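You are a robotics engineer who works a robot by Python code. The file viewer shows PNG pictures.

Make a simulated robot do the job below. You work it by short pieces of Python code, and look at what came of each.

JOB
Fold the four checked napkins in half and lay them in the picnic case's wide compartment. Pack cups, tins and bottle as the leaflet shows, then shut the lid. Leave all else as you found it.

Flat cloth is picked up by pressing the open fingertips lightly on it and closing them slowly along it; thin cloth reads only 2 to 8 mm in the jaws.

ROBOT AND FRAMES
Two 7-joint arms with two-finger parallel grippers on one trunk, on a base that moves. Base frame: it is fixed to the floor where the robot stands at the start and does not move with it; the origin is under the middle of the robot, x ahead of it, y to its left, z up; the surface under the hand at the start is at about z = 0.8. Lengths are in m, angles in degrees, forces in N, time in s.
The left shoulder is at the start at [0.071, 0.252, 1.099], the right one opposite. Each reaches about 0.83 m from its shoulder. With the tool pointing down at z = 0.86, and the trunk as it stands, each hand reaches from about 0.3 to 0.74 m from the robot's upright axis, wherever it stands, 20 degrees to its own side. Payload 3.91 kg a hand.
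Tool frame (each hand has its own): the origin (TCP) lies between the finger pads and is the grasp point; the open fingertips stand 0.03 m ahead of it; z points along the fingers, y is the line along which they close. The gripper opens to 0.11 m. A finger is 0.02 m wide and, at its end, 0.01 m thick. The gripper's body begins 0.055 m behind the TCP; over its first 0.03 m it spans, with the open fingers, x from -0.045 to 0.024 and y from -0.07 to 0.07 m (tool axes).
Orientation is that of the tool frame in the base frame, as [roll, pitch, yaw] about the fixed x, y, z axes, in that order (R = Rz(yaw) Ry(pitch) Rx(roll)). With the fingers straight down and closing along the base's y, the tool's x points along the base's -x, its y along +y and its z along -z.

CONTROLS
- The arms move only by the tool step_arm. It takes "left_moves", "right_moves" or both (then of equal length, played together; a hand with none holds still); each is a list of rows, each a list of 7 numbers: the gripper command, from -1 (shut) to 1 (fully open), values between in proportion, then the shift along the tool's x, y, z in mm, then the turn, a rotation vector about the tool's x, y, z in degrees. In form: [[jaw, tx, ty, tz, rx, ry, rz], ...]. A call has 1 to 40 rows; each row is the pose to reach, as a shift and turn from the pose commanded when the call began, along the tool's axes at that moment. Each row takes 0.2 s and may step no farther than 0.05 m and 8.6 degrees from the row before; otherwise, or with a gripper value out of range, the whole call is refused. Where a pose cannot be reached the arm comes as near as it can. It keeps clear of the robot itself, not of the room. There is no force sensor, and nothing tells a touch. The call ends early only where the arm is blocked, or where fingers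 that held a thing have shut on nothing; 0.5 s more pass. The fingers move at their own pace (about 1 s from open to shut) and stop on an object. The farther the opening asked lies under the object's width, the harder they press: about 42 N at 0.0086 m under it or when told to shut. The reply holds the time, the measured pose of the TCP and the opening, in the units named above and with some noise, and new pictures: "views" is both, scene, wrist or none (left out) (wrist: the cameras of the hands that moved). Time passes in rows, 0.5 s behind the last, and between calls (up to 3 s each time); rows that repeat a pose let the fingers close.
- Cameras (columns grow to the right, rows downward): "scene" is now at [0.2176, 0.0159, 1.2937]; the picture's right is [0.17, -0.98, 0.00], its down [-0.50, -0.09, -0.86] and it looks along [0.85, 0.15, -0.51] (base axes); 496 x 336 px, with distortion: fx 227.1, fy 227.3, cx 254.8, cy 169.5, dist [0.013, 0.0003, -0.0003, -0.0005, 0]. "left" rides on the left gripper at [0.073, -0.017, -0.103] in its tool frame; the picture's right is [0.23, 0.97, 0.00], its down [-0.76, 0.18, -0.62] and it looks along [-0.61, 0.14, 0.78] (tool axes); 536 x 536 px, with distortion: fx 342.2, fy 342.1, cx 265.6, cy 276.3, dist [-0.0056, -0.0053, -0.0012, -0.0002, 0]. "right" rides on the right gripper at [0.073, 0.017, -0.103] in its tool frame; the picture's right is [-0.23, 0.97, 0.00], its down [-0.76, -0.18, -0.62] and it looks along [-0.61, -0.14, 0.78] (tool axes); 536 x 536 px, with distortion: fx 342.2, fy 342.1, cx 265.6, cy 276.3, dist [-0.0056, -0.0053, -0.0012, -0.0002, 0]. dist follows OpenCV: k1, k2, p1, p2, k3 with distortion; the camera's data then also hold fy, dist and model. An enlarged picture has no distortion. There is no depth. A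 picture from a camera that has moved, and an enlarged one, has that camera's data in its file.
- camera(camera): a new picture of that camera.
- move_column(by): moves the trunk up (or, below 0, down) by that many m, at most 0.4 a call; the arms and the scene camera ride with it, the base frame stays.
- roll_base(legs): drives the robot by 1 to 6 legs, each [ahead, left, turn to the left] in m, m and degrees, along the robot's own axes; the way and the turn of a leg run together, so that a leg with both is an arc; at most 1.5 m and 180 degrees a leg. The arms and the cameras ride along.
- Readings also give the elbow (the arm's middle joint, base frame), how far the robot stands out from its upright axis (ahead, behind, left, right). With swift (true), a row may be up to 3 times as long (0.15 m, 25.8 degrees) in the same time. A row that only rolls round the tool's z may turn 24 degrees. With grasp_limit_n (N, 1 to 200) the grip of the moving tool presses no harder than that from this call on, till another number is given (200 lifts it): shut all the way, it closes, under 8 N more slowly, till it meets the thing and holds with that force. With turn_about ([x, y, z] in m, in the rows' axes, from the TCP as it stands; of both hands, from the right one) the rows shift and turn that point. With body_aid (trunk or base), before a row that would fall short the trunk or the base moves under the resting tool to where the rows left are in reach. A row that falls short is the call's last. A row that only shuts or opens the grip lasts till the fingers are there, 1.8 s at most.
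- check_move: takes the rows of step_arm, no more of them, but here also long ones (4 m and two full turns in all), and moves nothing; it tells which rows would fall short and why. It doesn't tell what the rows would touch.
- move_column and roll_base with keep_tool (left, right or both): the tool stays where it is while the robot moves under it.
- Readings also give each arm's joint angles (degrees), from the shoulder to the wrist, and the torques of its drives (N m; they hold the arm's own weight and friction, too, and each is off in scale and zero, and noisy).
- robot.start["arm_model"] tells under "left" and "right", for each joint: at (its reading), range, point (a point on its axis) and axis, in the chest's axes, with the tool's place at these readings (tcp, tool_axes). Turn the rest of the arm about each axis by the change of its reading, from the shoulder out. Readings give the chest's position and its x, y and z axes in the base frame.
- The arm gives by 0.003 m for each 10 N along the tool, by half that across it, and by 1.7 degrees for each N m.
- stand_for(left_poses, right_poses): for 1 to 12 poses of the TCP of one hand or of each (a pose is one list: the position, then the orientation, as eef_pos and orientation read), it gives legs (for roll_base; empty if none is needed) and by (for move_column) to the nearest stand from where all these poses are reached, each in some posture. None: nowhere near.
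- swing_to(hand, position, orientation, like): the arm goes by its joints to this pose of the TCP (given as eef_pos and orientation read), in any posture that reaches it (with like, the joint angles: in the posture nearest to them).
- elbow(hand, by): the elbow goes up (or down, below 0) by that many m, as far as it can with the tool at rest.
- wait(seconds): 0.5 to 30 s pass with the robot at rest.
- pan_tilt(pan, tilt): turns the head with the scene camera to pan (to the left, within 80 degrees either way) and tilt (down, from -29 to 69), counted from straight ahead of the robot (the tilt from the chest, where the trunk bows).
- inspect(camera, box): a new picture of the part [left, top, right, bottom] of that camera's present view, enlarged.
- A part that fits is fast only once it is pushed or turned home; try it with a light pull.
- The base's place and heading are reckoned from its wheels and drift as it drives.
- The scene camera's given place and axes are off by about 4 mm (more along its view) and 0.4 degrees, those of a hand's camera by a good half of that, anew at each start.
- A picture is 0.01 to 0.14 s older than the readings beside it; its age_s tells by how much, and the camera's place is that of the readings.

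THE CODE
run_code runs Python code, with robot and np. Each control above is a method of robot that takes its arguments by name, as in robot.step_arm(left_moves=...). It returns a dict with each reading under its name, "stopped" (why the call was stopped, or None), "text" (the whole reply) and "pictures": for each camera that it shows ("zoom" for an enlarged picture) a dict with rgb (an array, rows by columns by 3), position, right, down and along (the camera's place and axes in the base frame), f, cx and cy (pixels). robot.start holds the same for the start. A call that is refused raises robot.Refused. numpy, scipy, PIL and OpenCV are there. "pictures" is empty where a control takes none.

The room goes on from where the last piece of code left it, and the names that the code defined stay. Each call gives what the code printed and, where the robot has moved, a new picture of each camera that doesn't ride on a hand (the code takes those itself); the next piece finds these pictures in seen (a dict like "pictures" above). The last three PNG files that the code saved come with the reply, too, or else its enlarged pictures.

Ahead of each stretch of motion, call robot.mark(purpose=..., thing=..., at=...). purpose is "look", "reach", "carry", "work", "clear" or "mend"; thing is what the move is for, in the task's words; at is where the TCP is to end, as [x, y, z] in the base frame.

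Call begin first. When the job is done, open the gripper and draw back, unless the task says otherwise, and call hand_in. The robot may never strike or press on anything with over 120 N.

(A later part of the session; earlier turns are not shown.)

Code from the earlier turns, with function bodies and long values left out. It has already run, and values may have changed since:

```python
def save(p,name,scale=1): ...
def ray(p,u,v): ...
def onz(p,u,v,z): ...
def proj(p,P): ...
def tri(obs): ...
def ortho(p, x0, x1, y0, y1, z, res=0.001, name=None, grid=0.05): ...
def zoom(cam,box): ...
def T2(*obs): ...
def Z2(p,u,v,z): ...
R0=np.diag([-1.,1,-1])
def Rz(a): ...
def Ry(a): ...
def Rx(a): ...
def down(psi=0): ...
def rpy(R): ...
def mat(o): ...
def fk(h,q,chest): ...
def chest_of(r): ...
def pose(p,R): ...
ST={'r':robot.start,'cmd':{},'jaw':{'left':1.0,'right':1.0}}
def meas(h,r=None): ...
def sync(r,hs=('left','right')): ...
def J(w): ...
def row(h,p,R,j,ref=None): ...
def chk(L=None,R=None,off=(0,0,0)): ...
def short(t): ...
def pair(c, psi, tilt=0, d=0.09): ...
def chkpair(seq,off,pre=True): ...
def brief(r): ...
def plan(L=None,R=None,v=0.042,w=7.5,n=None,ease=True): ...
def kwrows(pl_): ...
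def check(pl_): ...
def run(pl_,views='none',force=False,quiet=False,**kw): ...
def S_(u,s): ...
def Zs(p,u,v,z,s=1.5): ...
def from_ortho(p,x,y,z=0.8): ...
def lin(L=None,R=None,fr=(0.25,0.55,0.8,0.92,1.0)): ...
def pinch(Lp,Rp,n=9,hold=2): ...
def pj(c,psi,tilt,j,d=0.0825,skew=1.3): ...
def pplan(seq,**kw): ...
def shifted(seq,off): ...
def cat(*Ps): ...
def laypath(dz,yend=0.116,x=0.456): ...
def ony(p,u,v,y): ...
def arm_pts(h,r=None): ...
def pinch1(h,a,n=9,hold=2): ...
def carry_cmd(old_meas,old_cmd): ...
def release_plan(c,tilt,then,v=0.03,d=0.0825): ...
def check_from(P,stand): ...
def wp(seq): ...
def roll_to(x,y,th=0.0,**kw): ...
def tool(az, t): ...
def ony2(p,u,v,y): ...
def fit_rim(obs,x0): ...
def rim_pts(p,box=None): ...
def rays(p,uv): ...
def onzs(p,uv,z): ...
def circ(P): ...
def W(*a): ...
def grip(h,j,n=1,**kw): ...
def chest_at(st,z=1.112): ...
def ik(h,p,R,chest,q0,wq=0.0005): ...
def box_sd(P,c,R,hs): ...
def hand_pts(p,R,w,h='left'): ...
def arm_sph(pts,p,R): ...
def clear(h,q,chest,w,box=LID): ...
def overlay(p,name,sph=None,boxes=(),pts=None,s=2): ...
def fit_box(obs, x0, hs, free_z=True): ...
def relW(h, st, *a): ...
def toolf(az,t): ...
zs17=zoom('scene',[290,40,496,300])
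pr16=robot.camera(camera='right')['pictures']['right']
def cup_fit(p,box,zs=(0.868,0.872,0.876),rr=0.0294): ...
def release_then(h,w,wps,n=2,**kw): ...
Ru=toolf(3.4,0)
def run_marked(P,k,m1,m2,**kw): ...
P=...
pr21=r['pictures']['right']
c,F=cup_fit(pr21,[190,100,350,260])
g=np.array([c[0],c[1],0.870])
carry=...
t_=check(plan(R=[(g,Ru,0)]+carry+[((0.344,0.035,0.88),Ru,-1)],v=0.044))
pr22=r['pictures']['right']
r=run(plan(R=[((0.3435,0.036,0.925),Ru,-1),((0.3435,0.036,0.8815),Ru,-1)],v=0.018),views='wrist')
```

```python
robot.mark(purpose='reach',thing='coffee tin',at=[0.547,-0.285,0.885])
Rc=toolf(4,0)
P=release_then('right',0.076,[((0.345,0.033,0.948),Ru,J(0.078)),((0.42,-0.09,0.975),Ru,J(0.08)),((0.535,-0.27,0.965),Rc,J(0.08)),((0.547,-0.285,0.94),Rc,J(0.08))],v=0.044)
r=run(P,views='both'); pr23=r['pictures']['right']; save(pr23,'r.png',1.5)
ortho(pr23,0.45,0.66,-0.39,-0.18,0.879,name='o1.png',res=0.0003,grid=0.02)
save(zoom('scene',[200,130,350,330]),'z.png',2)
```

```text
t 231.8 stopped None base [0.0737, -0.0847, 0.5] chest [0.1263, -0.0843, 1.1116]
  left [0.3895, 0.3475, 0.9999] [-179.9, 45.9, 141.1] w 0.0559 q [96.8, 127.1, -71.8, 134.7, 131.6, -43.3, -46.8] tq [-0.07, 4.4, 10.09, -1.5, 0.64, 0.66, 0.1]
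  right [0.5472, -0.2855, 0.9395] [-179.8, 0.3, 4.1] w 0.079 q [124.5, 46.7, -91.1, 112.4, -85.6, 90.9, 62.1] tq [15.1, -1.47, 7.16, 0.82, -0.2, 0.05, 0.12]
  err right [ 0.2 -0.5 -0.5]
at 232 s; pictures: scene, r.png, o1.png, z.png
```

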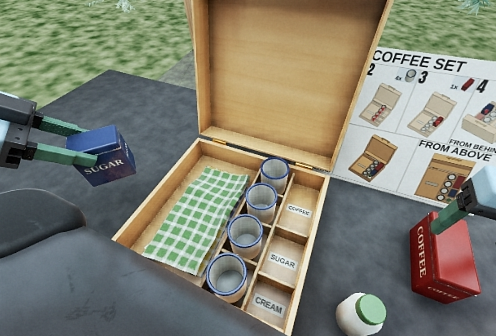

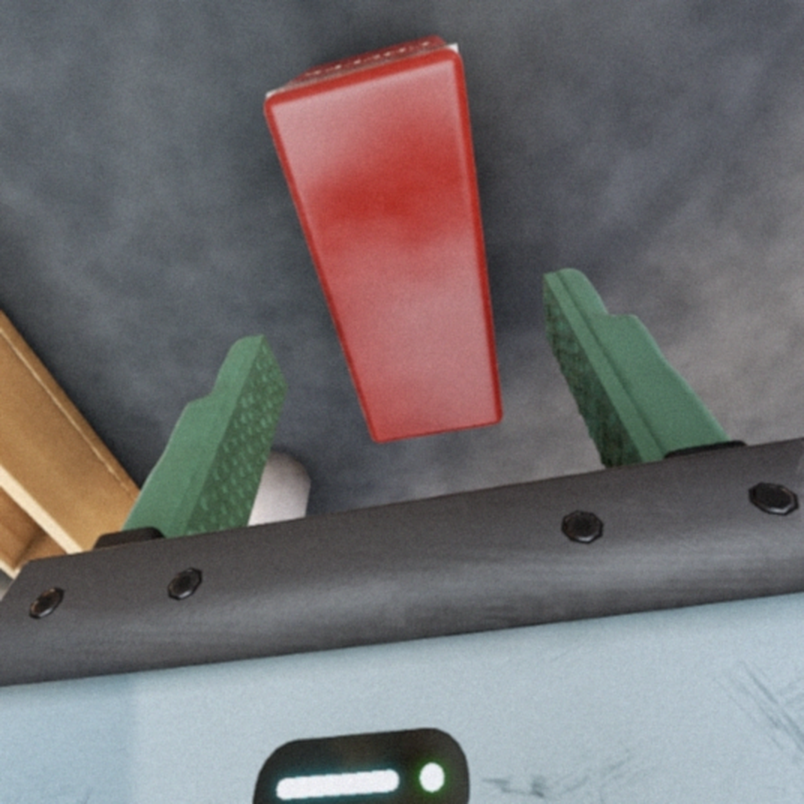

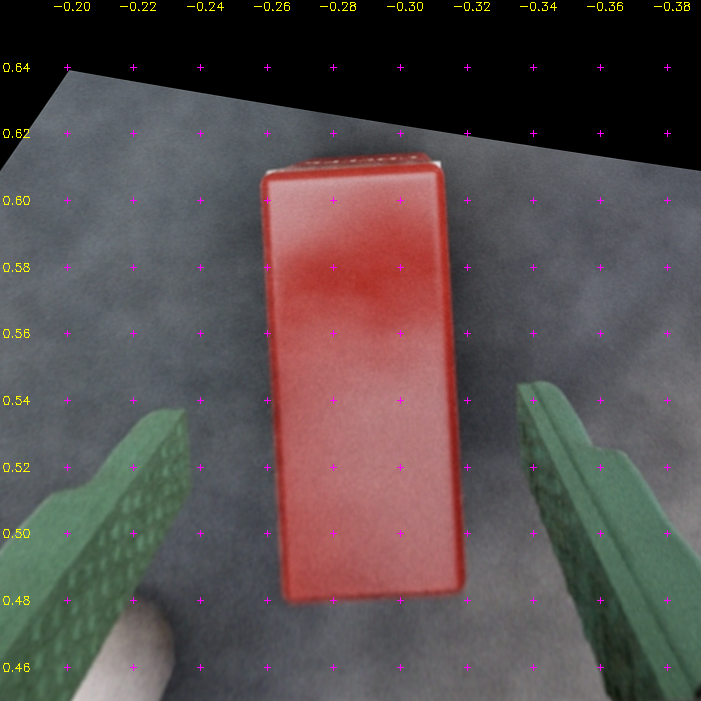

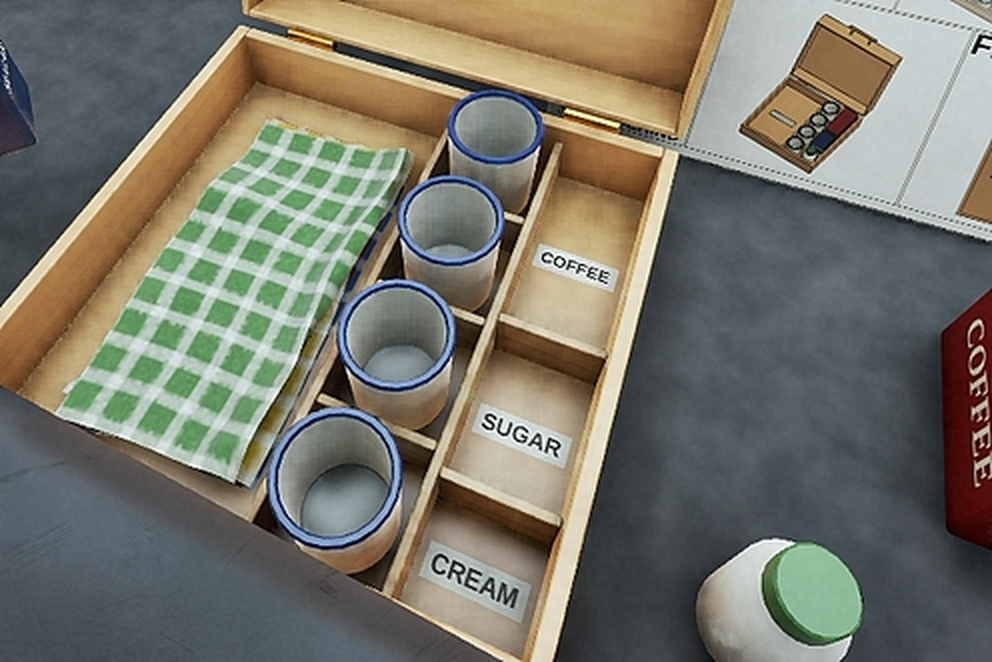

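```python
Rc=toolf(3.1,0); g=np.array([0.545,-0.2885,0.885])
r=run(plan(R=[(g,Rc,J(0.075))],v=0.026),quiet=True)
r=grip('right',-1,grasp_limit_n=28,quiet=True); print(r['right_width'],r['right_eef_pos'])
assert 0.05<r['right_width']<0.06
robot.mark(purpose='carry',thing='coffee tin',at=[0.544,-0.029,0.898])
Rc=toolf(3.4,0)
r=run(plan(R=[(g+[0,0.01,0.07],Rc,-1),((0.542,-0.16,0.98),Rc,-1),((0.543,-0.031,0.968),Rc,-1)],v=0.038),views='both'); pr24=r['pictures']['right']; save(pr24,'r.png',1.5)
ortho(pr24,0.42,0.66,-0.14,0.10,0.843,name='o1.png',res=0.0003,grid=0.02)
zs24=zoom('scene',[240,120,390,280]); save(zs24,'z.png',2)
```

```text
0.0559 [0.5452, -0.2878, 0.8853]
t 237.4 stopped None base [0.0737, -0.0847, 0.5] chest [0.1265, -0.0842, 1.1125]
  left [0.3896, 0.3475, 0.9998] [-179.9, 45.9, 141.1] w 0.0559 q [96.7, 127.0, -72.0, 134.7, 131.4, -43.1, -46.8] tq [0.74, 4.46, 9.96, -1.62, 0.66, 0.67, 0.13]
  right [0.5433, -0.0307, 0.9677] [179.8, 0.0, 3.3] w 0.0559 q [126.9, 4.8, -89.3, 87.3, -82.8, 91.8, 79.9] tq [18.16, 0.71, 8.48, 0.29, -0.08, 0.01, 0.05]
  err right [ 0.3  0.3 -0.3]
at 237 s; pictures: scene, r.png, o1.png, z.png
```

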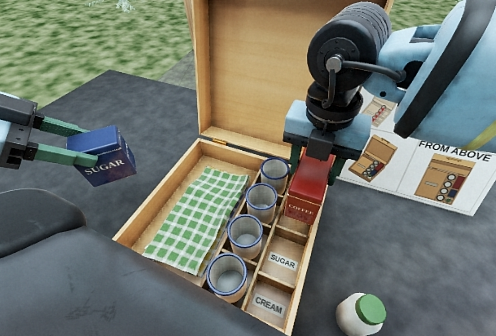

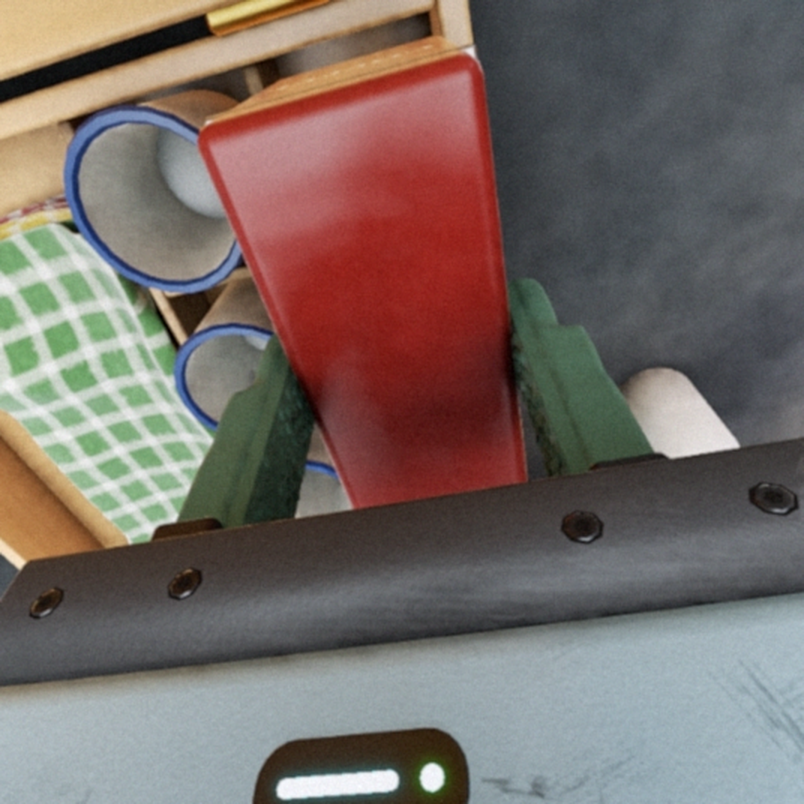

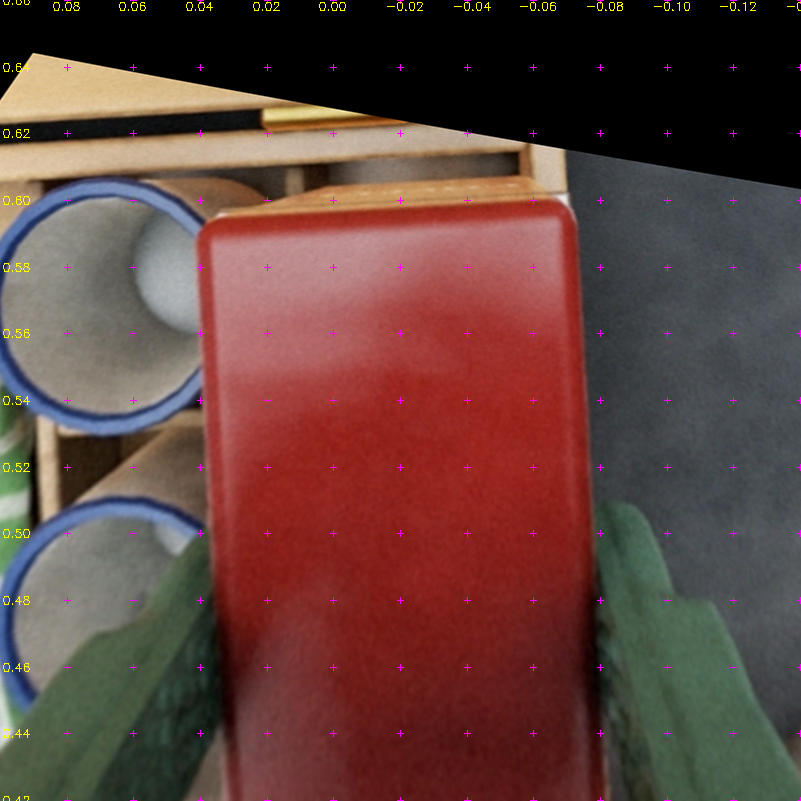

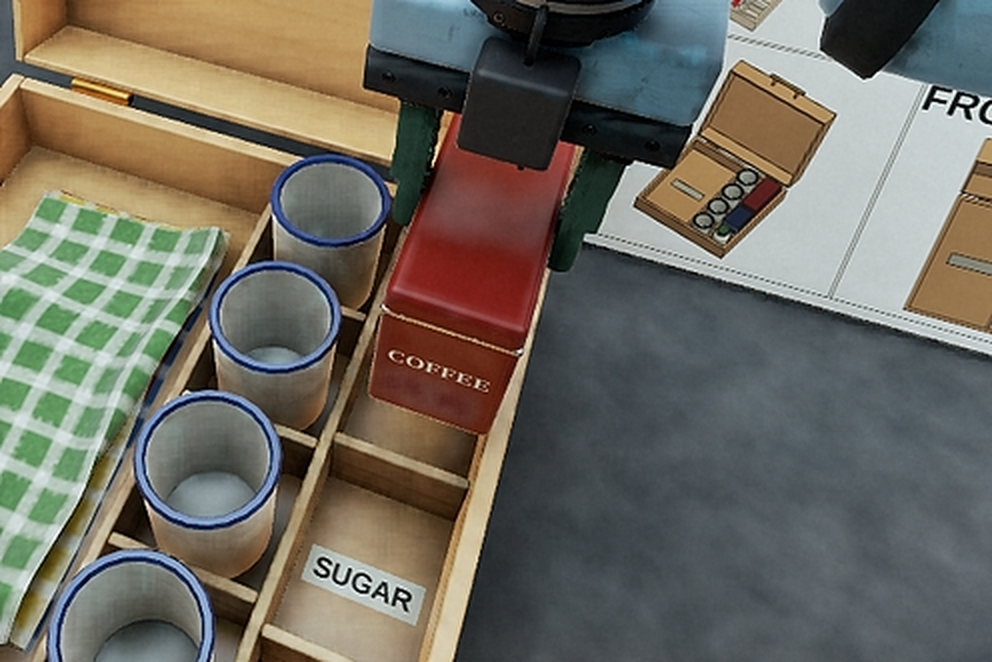

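```python
print('tin near bottom',Z2(zs24,372,397,0.885),Z2(zs24,488,434,0.885),'divider',Z2(zs24,335,437,0.847),Z2(zs24,468,484,0.847))
r=run(plan(R=[((0.5425,-0.026,0.957),Rc,-1),((0.5425,-0.026,0.92),Rc,-1)],v=0.012),views='both'); save(r['pictures']['right'],'r.png',1.2)
save(zoom('scene',[240,120,390,280]),'z.png',2)
```

```text
tin near bottom [ 0.4825 -0.0125  0.885 ] [ 0.4872 -0.0652  0.885 ] divider [ 0.4755 -0.0001  0.847 ] [ 0.48   -0.0652  0.847 ]
t 239.2 stopped None base [0.0737, -0.0847, 0.5] chest [0.1263, -0.0842, 1.113]
  left [0.3896, 0.3476, 0.9997] [-179.9, 45.9, 141.1] w 0.0559 q [96.7, 126.9, -72.2, 134.7, 131.4, -43.0, -46.8] tq [0.45, 4.28, 10.17, -1.54, 0.68, 0.65, 0.12]
  right [0.5425, -0.0251, 0.9199] [179.8, 0.1, 3.3] w 0.0559 q [123.3, 4.0, -93.4, 87.4, -86.1, 87.3, 80.4] tq [17.43, 0.03, 8.08, 0.71, -0.19, 0.0, 0.12]
  err right [ 0.   0.9 -0.1]
at 239 s; pictures: scene, r.png, z.png
```

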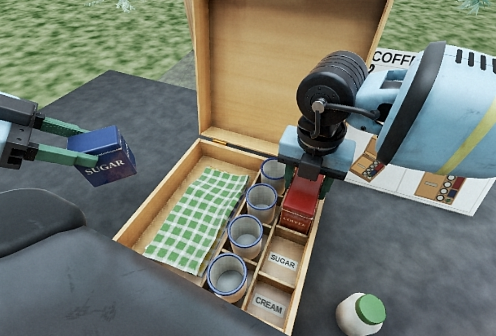

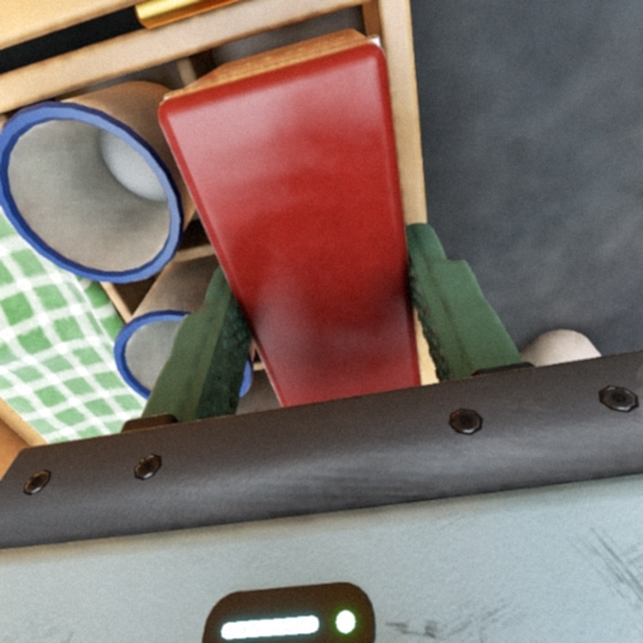

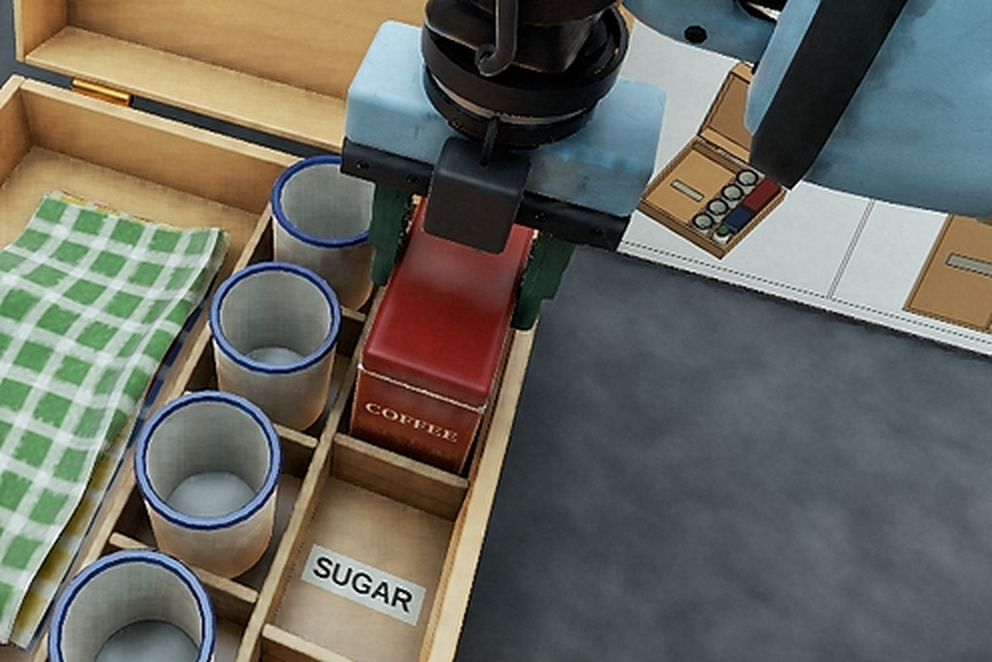

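```python
r=run(lin(R=((0.5425,-0.026,0.8965),Rc,-1),fr=(0.35,0.65,0.87,1.0)))
Rs=tool(3.4,46)
for st in((0.0737,-0.0847,0.5),(0.03,-0.0847,0.5),(0.0,-0.0847,0.5),(-0.03,-0.0847,0.5),(0.03,-0.15,0.5),(0.0737,-0.2,0.5)):
    pS={'left':W(((0.43,0.17,0.99),tool(-15,46)),((0.405,-0.03,0.985),Rs),((0.405,-0.03,0.895),Rs),((0.375,-0.03,0.945),Rs))}
    print(st,check_from(pS,st))
```

```text
t 240.2 stopped None base [0.0737, -0.0847, 0.5] chest [0.1262, -0.0842, 1.1131]
  left [0.3896, 0.3476, 0.9998] [-179.9, 45.9, 141.1] w 0.0559 q [96.7, 126.9, -72.2, 134.7, 131.4, -43.0, -46.9] tq [0.21, 4.58, 10.04, -1.56, 0.65, 0.63, 0.1]
  right [0.5424, -0.0258, 0.8972] [179.9, 0.1, 3.3] w 0.0559 q [121.3, 4.0, -94.8, 87.4, -87.9, 85.5, 80.5] tq [17.21, -0.94, 7.65, 1.09, -0.12, 0.0, 0.02]
  err right [-0.1  0.2  0.7]
(0.0737, -0.0847, 0.5) left hand would fall short: row 1, 2, 3, 4 (row 1: joint 4 at its end (1 is at the shoulder); short by 0.138 m and 18.0 degrees; the last pose is in reach with the trunk moved by 0.1 m)
(0.03, -0.0847, 0.5) left hand would fall short: row 1, 2, 3, 4 (row 1: joint 4 at its end (1 is at the shoulder); short by 0.14 m and 17.0 degrees; the last pose is in reach with the trunk moved by 0.05 m)
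(0.0, -0.0847, 0.5) left hand would fall short: row 1, 2, 3, 4 (row 1: joint 4 at its end (1 is at the shoulder); short by 0.138 m and 15.0 degrees; the last pose is in reach with the trunk moved by 0.05 m)
(-0.03, -0.0847, 0.5) left hand would fall short: row 1, 2, 3, 4 (row 1: joint 4 at its end (1 is at the shoulder); short by 0.126 m and 14.0 degrees; another posture of the arm reaches the last pose)
(0.03, -0.15, 0.5) left hand would fall short: row 1, 2, 3, 4 (row 1: joint 4 at its end (1 is at the shoulder); short by 0.077 m and 13.0 degrees; the last pose is in reach with the trunk moved by 0.1 m)
(0.0737, -0.2, 0.5) left hand would fall short: row 1, 2, 3, 4 (row 1: joint 4 at its end (1 is at the shoulder); short by 0.036 m and 11.0 degrees; no clear posture reaches the last pose from here; it does with the base 0.0 m ahead and 0.1 to the left and the trunk moved by 0.15)
at 240 s; pictures: scene
```

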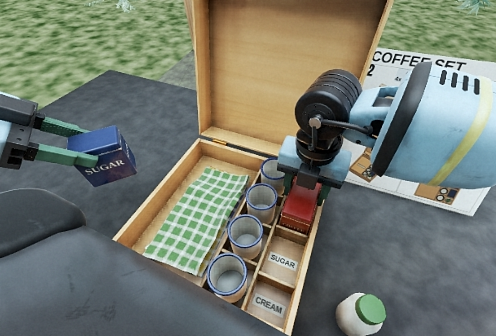

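```python
for bx in(0.0,-0.03,-0.06,-0.09):
  for by in(-0.0847,-0.04):
    st=(bx,by,0.5)
    pS={'left':W(((bx+0.46,by+0.34,1.0),tool(-20,46)),((bx+0.49,0.10,0.99),tool(-5,46)),((0.405,-0.03,0.985),Rs),((0.405,-0.03,0.895),Rs),((0.385,-0.03,0.945),Rs))}
    print(st,check_from(pS,st))
```

```text
(0.0, -0.0847, 0.5) every row is in reach
(0.0, -0.04, 0.5) left hand would fall short: row 2, 3, 4, 5 (row 2: the arm would meet the other arm; short by 0.014 m and 1.0 degrees; the last pose is in reach with the trunk moved by 0.05 m)
(-0.03, -0.0847, 0.5) left hand would fall short: row 3, 4 (row 3: the arm would meet the other arm; short by 0.102 m and 6.0 degrees; another posture of the arm reaches the last pose)
(-0.03, -0.04, 0.5) left hand would fall short: row 2, 3, 4, 5 (row 2: the arm would meet the other arm; short by 0.014 m and 1.0 degrees; another posture of the arm reaches the last pose)
(-0.06, -0.0847, 0.5) left hand would fall short: row 3, 4, 5 (row 3: the arm would meet the other arm; short by 0.101 m and 7.0 degrees; another posture of the arm reaches the last pose)
(-0.06, -0.04, 0.5) left hand would fall short: row 2, 3, 4, 5 (row 2: the arm would meet the other arm; short by 0.014 m and 1.0 degrees; another posture of the arm reaches the last pose)
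(-0.09, -0.0847, 0.5) left hand would fall short: row 3, 4, 5 (row 3: the arm would meet the other arm; short by 0.102 m and 7.0 degrees; the last pose is in reach with the trunk moved by 0.05 m)
(-0.09, -0.04, 0.5) left hand would fall short: row 2, 3, 4, 5 (row 2: the arm would meet the other arm; short by 0.014 m and 1.0 degrees; another posture of the arm reaches the last pose)
at 240 s; pictures: scene
```

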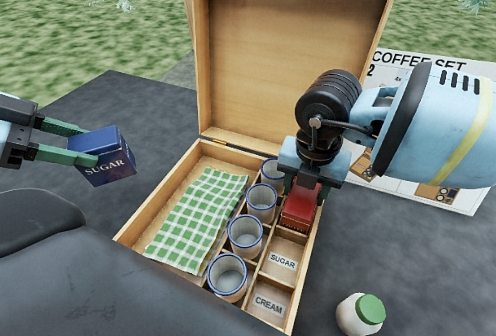

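```python
robot.mark(purpose='clear',thing='coffee tin',at=[0.48,-0.26,0.97])
P=release_then('right',0.066,[((0.5425,-0.027,0.95),Rc,J(0.068)),((0.52,-0.12,0.975),Rc,J(0.07)),((0.48,-0.26,0.97),Rc,J(0.07))],v=0.042)
r=run(P,quiet=True)
robot.mark(purpose='carry',thing='sugar tin',at=[0.405,-0.03,0.895])
r=roll_to(-0.01,-0.085,0.5); assert not r['stopped']
ps25=r['pictures']['scene']; zs25=zoom('scene',[200,110,400,300]); save(zs25,'z.png',2)
ortho(zs25,0.27,0.68,-0.24,0.16,0.847,name='o1.png',res=0.0005,grid=0.02)
pr25=robot.camera(camera='right')['pictures']['right']; save(pr25,'r.png',1.2)
```

```text
t 244.7 stopped None base [-0.0096, -0.0876, 0.5] chest [0.0413, -0.0845, 1.1127]
  left [0.3044, 0.3475, 0.9999] [-179.9, 46.0, 141.1] w 0.0559 q [96.7, 127.0, -72.1, 134.7, 131.4, -43.1, -46.8] tq [0.7, 4.84, 9.92, -1.32, 0.7, 0.75, 0.09]
  right [0.3954, -0.2596, 0.9709] [179.8, 0.1, 3.3] w 0.0688 q [127.5, 46.6, -88.0, 125.3, -80.9, 93.4, 76.3] tq [13.27, -1.95, 6.3, 0.14, -0.21, 0.08, 0.14]
at 245 s; pictures: scene, z.png, o1.png, r.png
```

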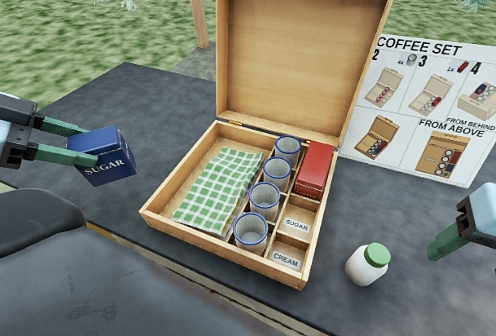

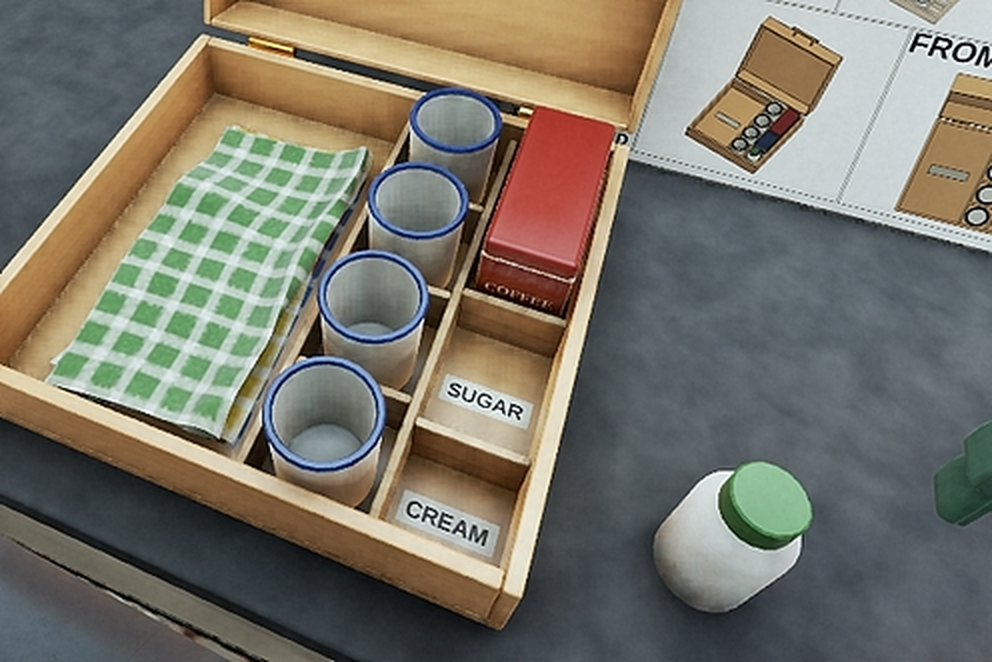

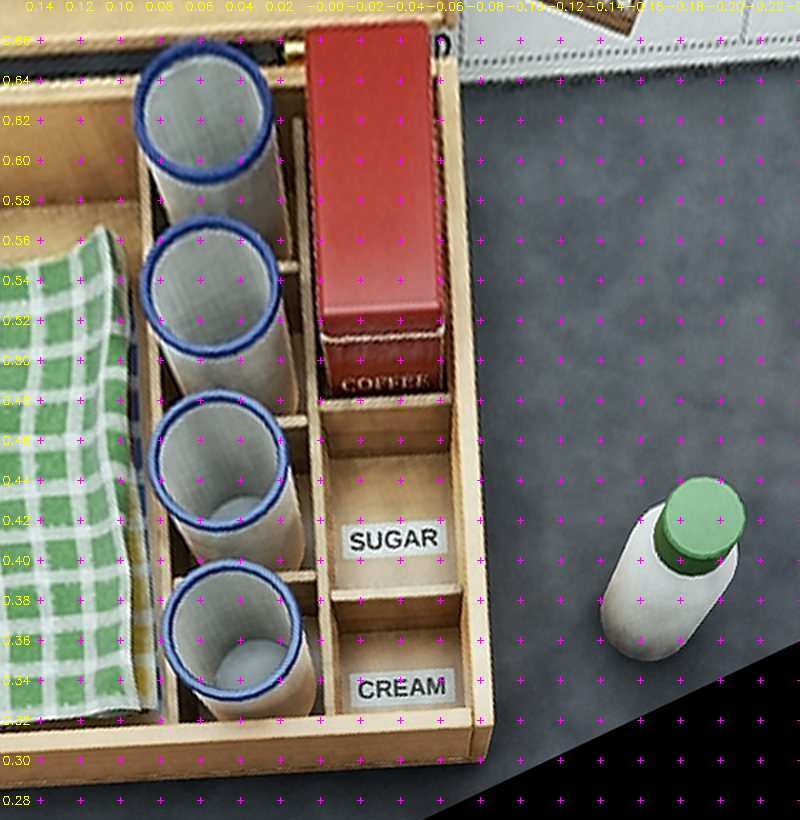

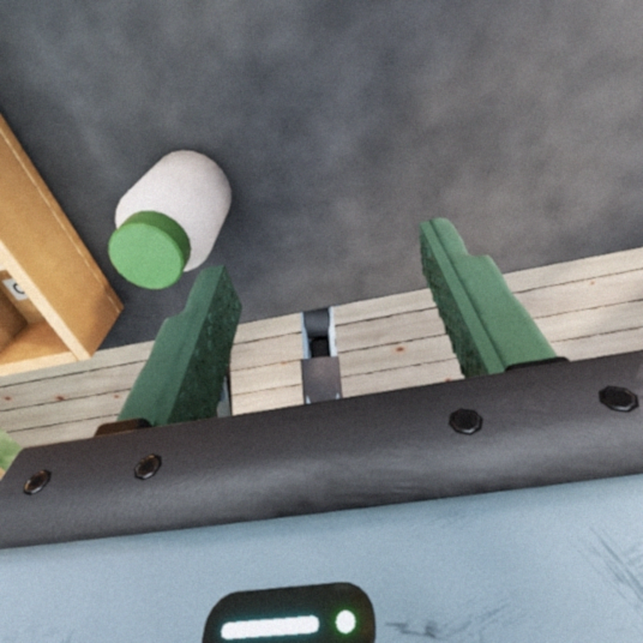

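```python
Rs=tool(3.6,46)
P=plan(L=[((0.43,0.27,1.0),tool(-22,46),-1),((0.465,0.11,0.995),tool(-5,46),-1),((0.425,-0.015,0.99),Rs,-1),((0.403,-0.034,0.975),Rs,-1)],v=0.038)
r=run(P,views='both'); pl26=r['pictures']['left']; save(pl26,'l.png',1.5)
ortho(pl26,0.28,0.52,-0.14,0.10,0.848,name='o1.png',res=0.0003,grid=0.02)
zs26=zoom('scene',[230,140,380,300]); save(zs26,'z.png',2)
```

```text
t 248.1 stopped None base [-0.0099, -0.0876, 0.5] chest [0.0418, -0.0848, 1.1129]
  left [0.4036, -0.0343, 0.9743] [180.0, 46.0, -176.4] w 0.0559 q [115.7, 17.6, -86.3, 135.8, 46.3, -115.1, 109.4] tq [10.52, 0.48, 10.66, -0.43, -1.01, -0.24, 0.07]
  right [0.3958, -0.2597, 0.9703] [179.8, 0.1, 3.3] w 0.0688 q [127.5, 46.6, -88.0, 125.3, -81.0, 93.3, 76.3] tq [13.8, -0.98, 6.57, -0.31, -0.06, 0.14, 0.11]
  err left [ 0.6 -0.3 -0.7]
at 248 s; pictures: scene, l.png, o1.png, z.png
```

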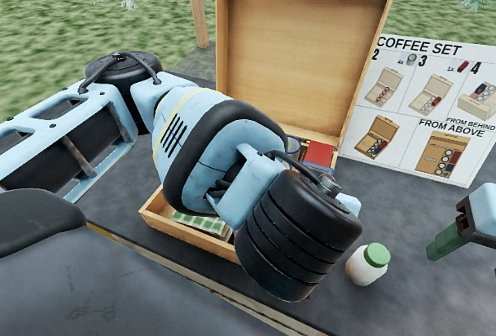

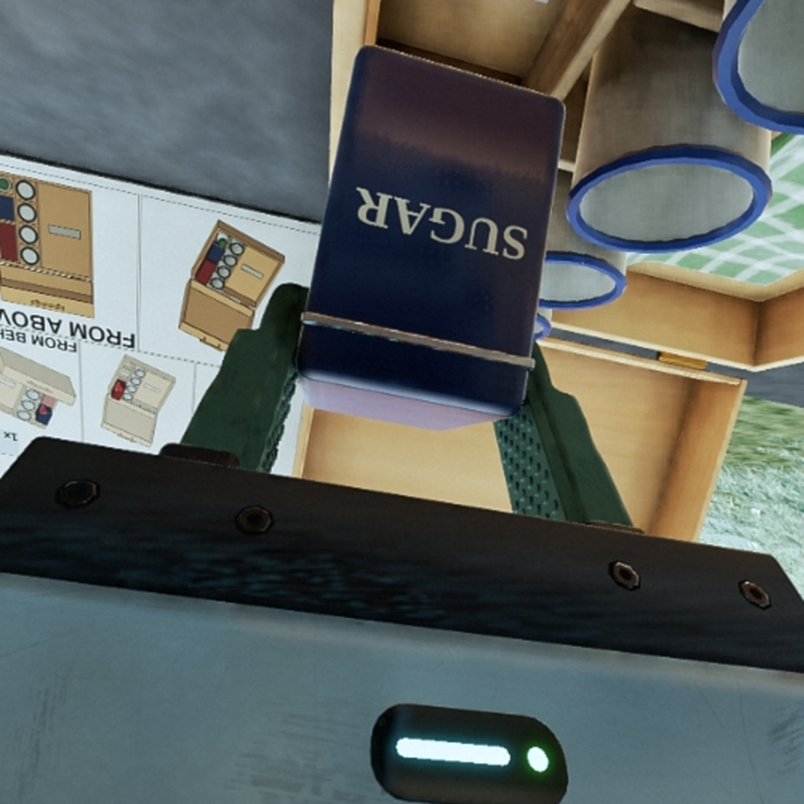

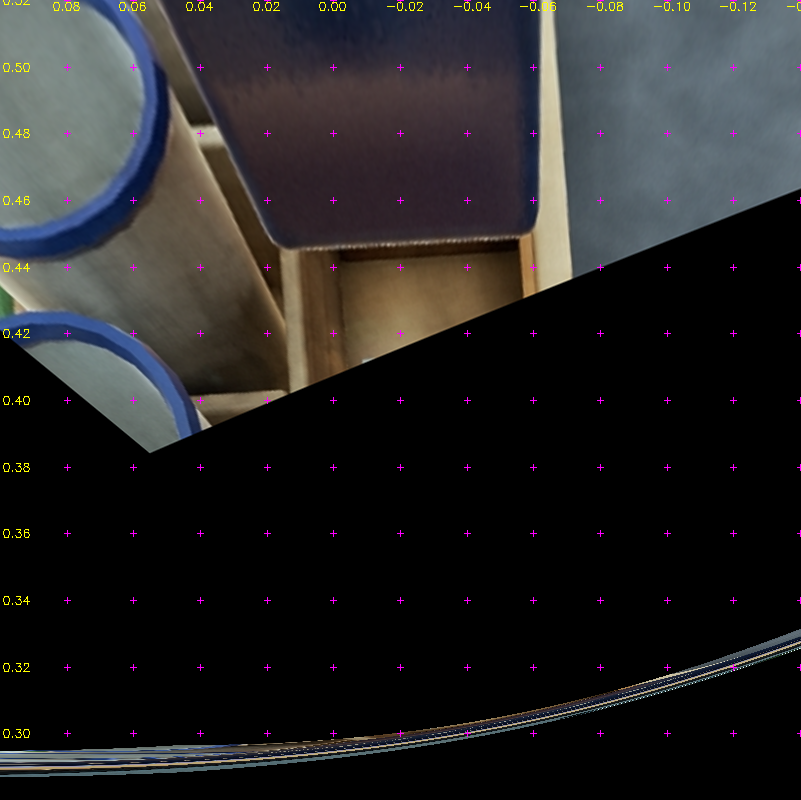

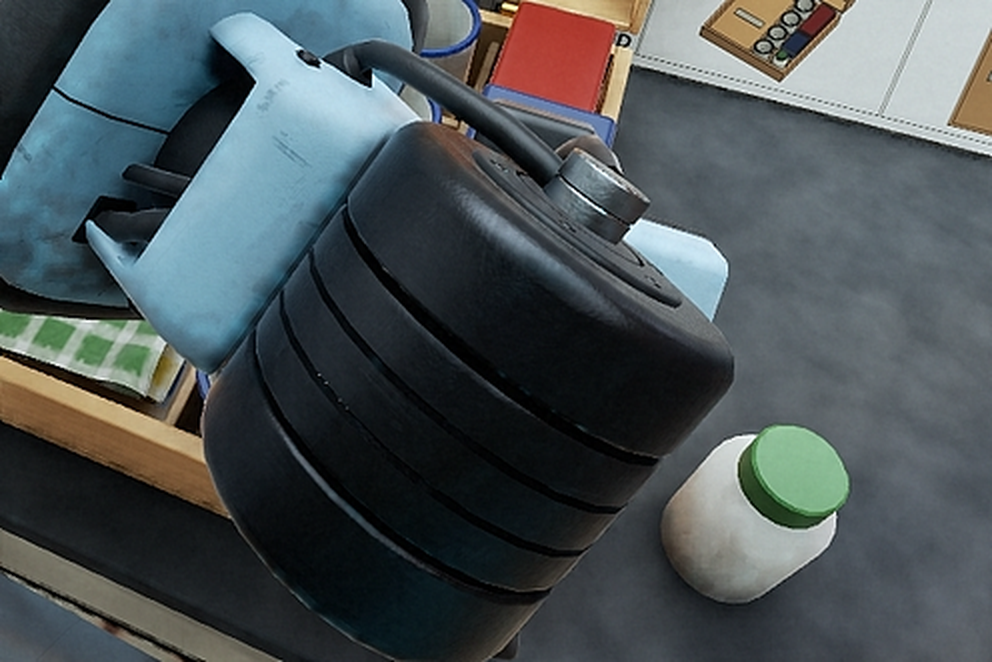

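```python
r=run(plan(L=[((0.408,-0.0295,0.958),Rs,-1),((0.408,-0.0295,0.92),Rs,-1)],v=0.012),views='both'); pl27=r['pictures']['left']; save(pl27,'l.png',1.5)
zr27=zoom('right',[0,100,300,400]); save(zr27,'z.png',1.5)
```

```text
t 249.8 stopped None base [-0.0099, -0.0877, 0.5] chest [0.042, -0.0848, 1.1121]
  left [0.4085, -0.0294, 0.9198] [-179.9, 46.0, -176.4] w 0.0559 q [120.7, 18.2, -101.8, 135.0, 42.6, -104.5, 118.2] tq [10.26, 0.0, 10.32, -0.04, -1.2, -0.41, 0.07]
  right [0.3958, -0.2597, 0.9705] [179.8, 0.1, 3.3] w 0.0688 q [127.6, 46.6, -87.9, 125.3, -80.8, 93.4, 76.3] tq [13.76, -1.38, 6.91, 0.17, -0.07, 0.13, 0.16]
  err left [ 0.5  0.1 -0.2]
at 250 s; pictures: scene, l.png, z.png
```

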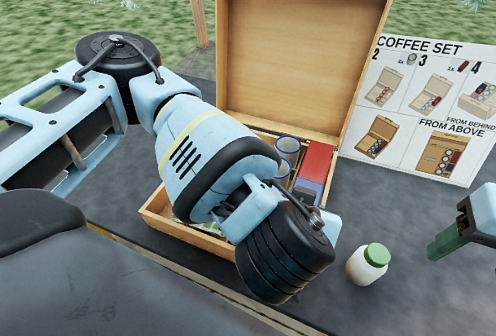

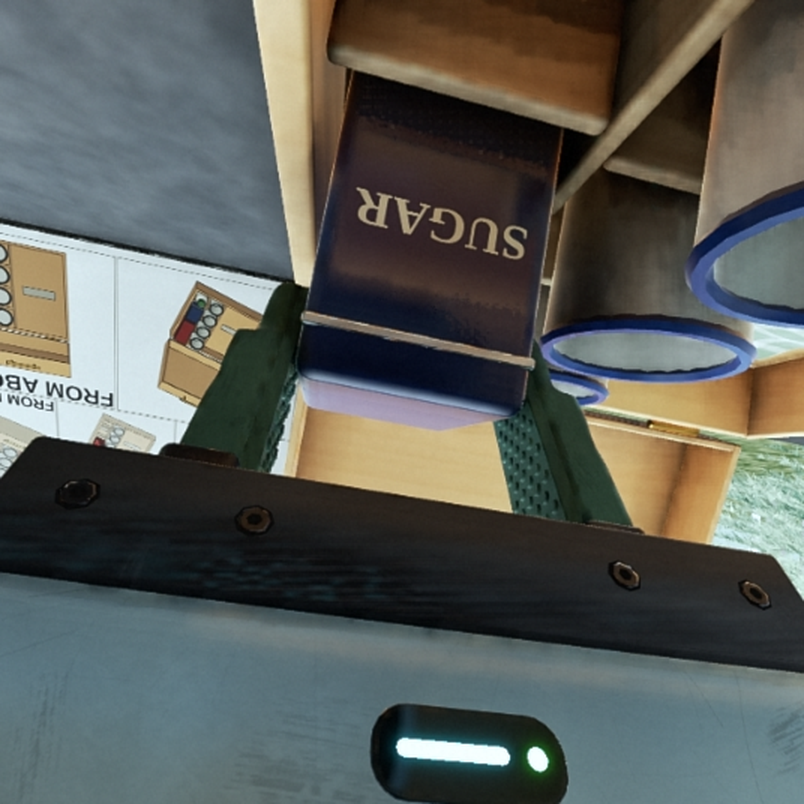

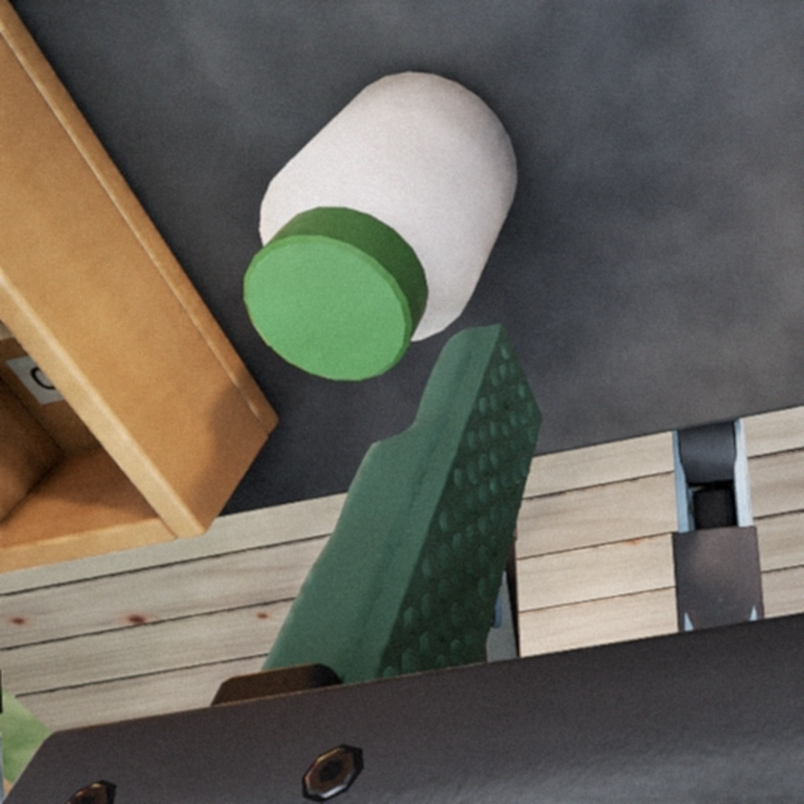

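```python
r=run(lin(L=((0.408,-0.0295,0.897),Rs,-1),fr=(0.35,0.65,0.87,1.0)),views='wrist'); save(r['pictures']['left'],'l.png',1.3)
cap=np.array([(245,290),(262,252),(300,235),(350,243),(395,280),(412,325),(392,367),(345,381),(295,370),(258,335)])/1.5
capS=np.array([(750,465),(762,436),(790,425),(825,436),(847,468),(845,500),(815,517),(780,512),(757,492)])/2
for z in(0.88,0.885,0.89,0.895): print(z,circ(onzs(zr27,cap,z)),circ(onzs(zs26,capS,z+0.004)))
base=np.array([(365,90),(410,72),(460,85),(500,125),(517,175)])/1.5
print('base',circ(onzs(zr27,base,0.802)))
```

```text
t 251.1 stopped None base [-0.0099, -0.0877, 0.5] chest [0.0419, -0.0849, 1.1122]
  left [0.4086, -0.0295, 0.8973] [-179.8, 46.2, -176.4] w 0.0559 q [118.2, 17.9, -104.7, 134.1, 38.5, -103.9, 118.9] tq [10.11, 0.17, 9.45, 0.61, -0.65, -0.45, 0.11]
  right [0.3957, -0.2598, 0.9705] [179.8, 0.1, 3.3] w 0.0688 q [127.6, 46.6, -87.9, 125.3, -80.9, 93.4, 76.3] tq [13.11, -1.21, 6.38, -0.13, -0.06, 0.13, 0.03]
  err left [0.6 0.  0.3]
0.88 [ 0.3816 -0.1666  0.0195] [ 0.3993 -0.1794  0.0196]
0.885 [ 0.3839 -0.1694  0.019 ] [ 0.3965 -0.1777  0.0194]
0.89 [ 0.3862 -0.1722  0.0185] [ 0.3938 -0.176   0.0191]
0.895 [ 0.3885 -0.1749  0.018 ] [ 0.391  -0.1743  0.0189]
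base [ 0.3879 -0.1746  0.0256]
at 251 s; pictures: scene, l.png
```

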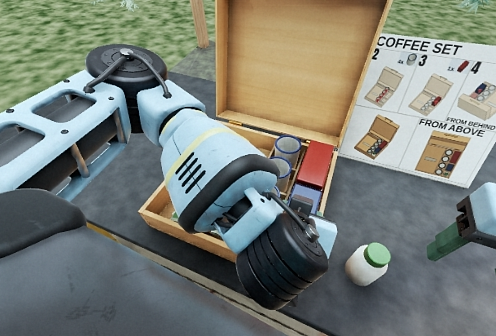

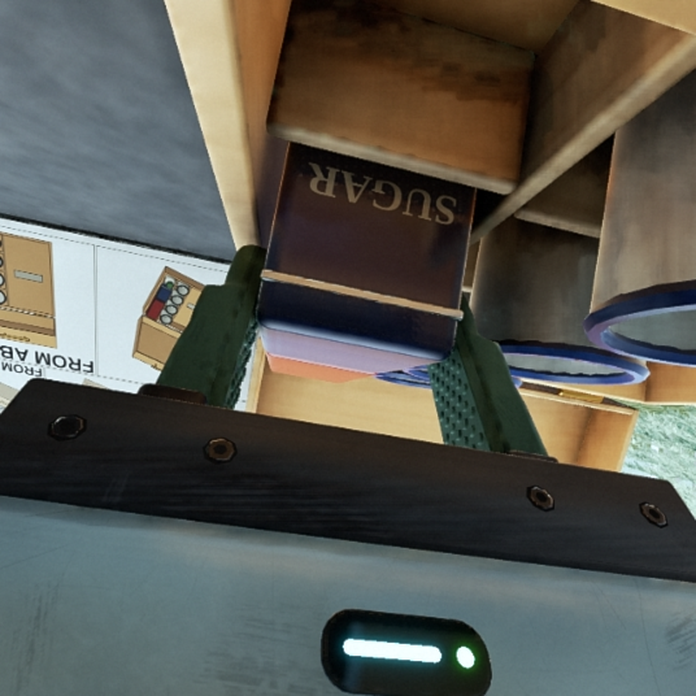

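```python
def tools(az,t,roll=-90): return Rz(az)@Ry(-t)@Rz(roll)@R0
robot.mark(purpose='clear',thing='sugar tin',at=[0.47,0.30,1.08])
PL=release_then('left',0.064,[((0.402,-0.029,0.935),Rs,J(0.065)),((0.42,-0.01,0.985),tools(3,42,-5),J(0.06)),((0.47,0.13,1.04),tools(0,40,-35),J(0.05)),((0.48,0.30,1.08),tools(0,40,-70),J(0.04))],v=0.04)
n=len(PL['left']); k=8
Rb=toolf(3.4,0)
PR=plan(R=[((0.388,-0.1746,0.96),Rb,J(0.06))],n=n-k)
hold=[(ST['cmd']['right'][0],ST['cmd']['right'][1],ST['jaw']['right'])]*k
r=run({'left':PL['left'],'right':hold+PR['right']},views='both'); pr28=r['pictures']['right']; save(pr28,'r.png',1.5)
zs28=zoom('scene',[200,110,400,300]); save(zs28,'z.png',2)
ortho(pr28,0.27,0.47,-0.24,0.0,0.894,name='o1.png',res=0.0003,grid=0.02)
```

```text
t 255.1 stopped None base [-0.0099, -0.0877, 0.5] chest [0.0418, -0.085, 1.1125]
  left [0.4806, 0.3001, 1.0802] [142.0, 12.4, 105.5] w 0.0407 q [147.6, 80.0, -96.4, 124.4, 78.1, -76.3, -24.7] tq [7.05, -4.46, 10.31, -1.85, -0.54, 0.26, 0.15]
  right [0.3881, -0.175, 0.9596] [179.7, 0.1, 3.3] w 0.0589 q [126.1, 31.3, -88.3, 121.0, -82.4, 91.8, 87.0] tq [15.32, -0.2, 6.61, 0.94, -0.05, 0.1, 0.13]
  err left [0.6 0.1 0.2]
  err right [ 0.1 -0.4 -0.4]
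at 255 s; pictures: scene, r.png, z.png, o1.png
```

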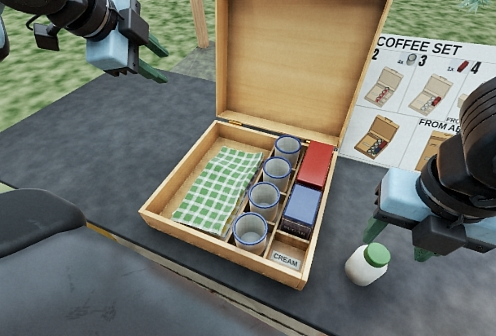

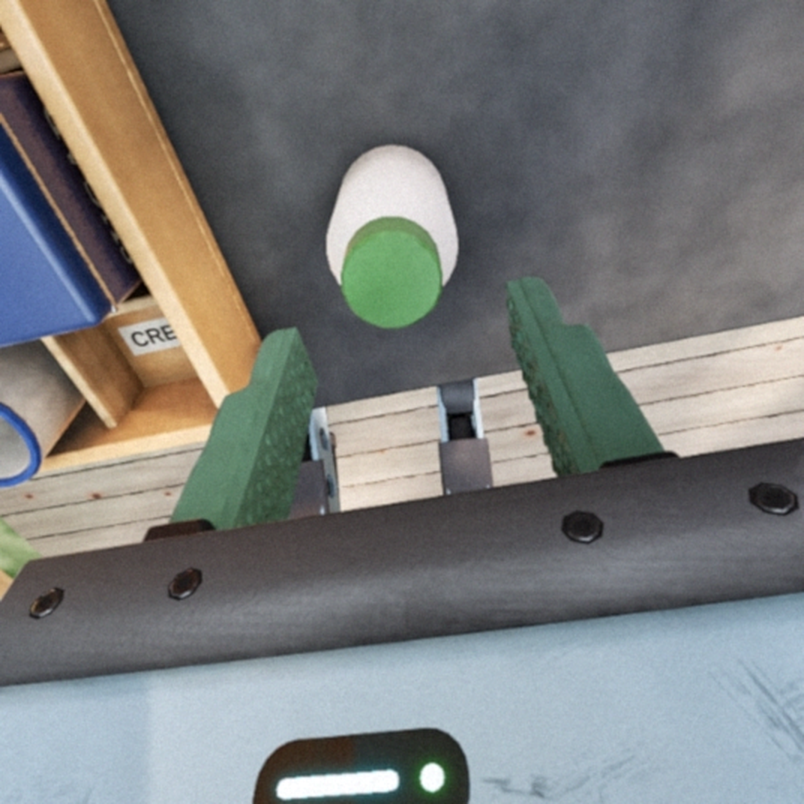

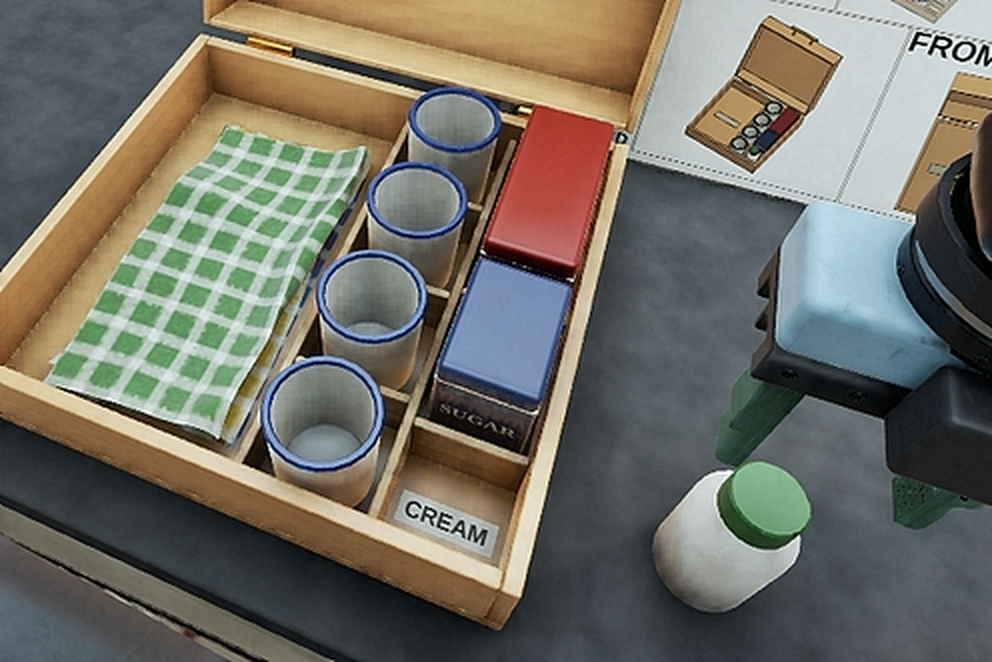

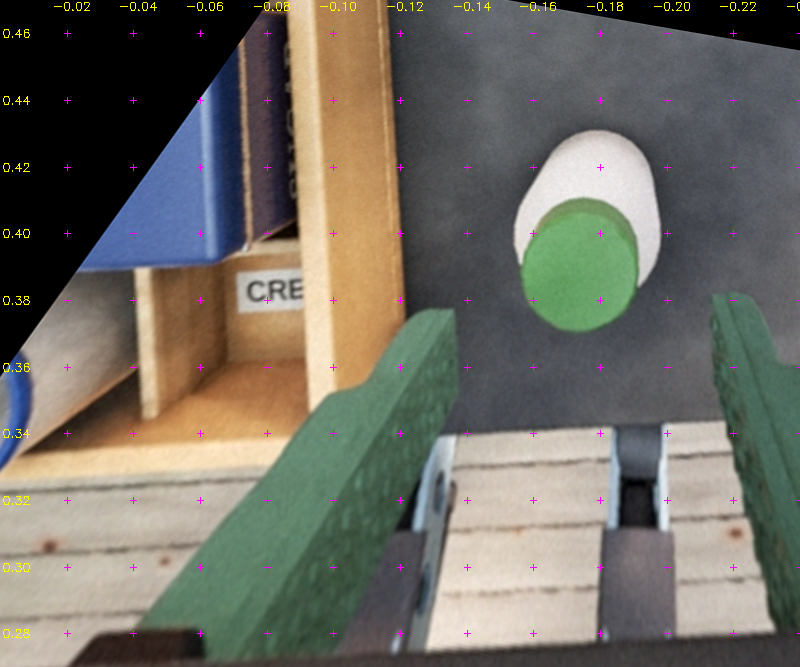

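```python
robot.mark(purpose='reach',thing='bottle',at=[0.3885,-0.174,0.91])
g=np.array([0.3885,-0.174,0.910])
r=run(plan(R=[(g,Rb,J(0.055))],v=0.024),quiet=True); print(meas('right')[0]-g)
r=grip('right',-1,grasp_limit_n=22,quiet=True); print(r['right_width'],r['right_eef_pos'])
assert 0.03<r['right_width']<0.04
robot.mark(purpose='carry',thing='bottle',at=[0.342,-0.041,0.922])
r=run(plan(R=[(g+[-0.005,0.005,0.06],Rb,-1),((0.355,-0.11,0.995),Rb,-1),((0.341,-0.041,0.988),Rb,-1)],v=0.032),views='both'); pr29=r['pictures']['right']; save(pr29,'r.png',1.5)
ortho(pr29,0.24,0.46,-0.15,0.07,0.843,name='o1.png',res=0.0003,grid=0.02)
zs29=zoom('scene',[220,170,360,310]); save(zs29,'z.png',2)
```

```text
[-0.0001 -0.0005 -0.001 ]
0.035 [0.3884, -0.1741, 0.9094]
t 260.7 stopped None base [-0.0099, -0.0877, 0.5] chest [0.042, -0.0849, 1.1133]
  left [0.4807, 0.3, 1.0802] [141.9, 12.4, 105.6] w 0.0407 q [147.5, 80.0, -96.5, 124.4, 78.0, -76.2, -24.6] tq [6.73, -3.31, 10.41, -1.6, -0.5, 0.43, 0.12]
  right [0.3414, -0.041, 0.9872] [179.8, 0.2, 3.3] w 0.035 q [130.3, 7.1, -86.6, 110.5, -78.1, 90.8, 101.0] tq [14.28, 1.07, 7.7, -0.55, -0.18, 0.03, 0.08]
  err right [ 0.4 -0.  -0.8]
at 261 s; pictures: scene, r.png, o1.png, z.png
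```

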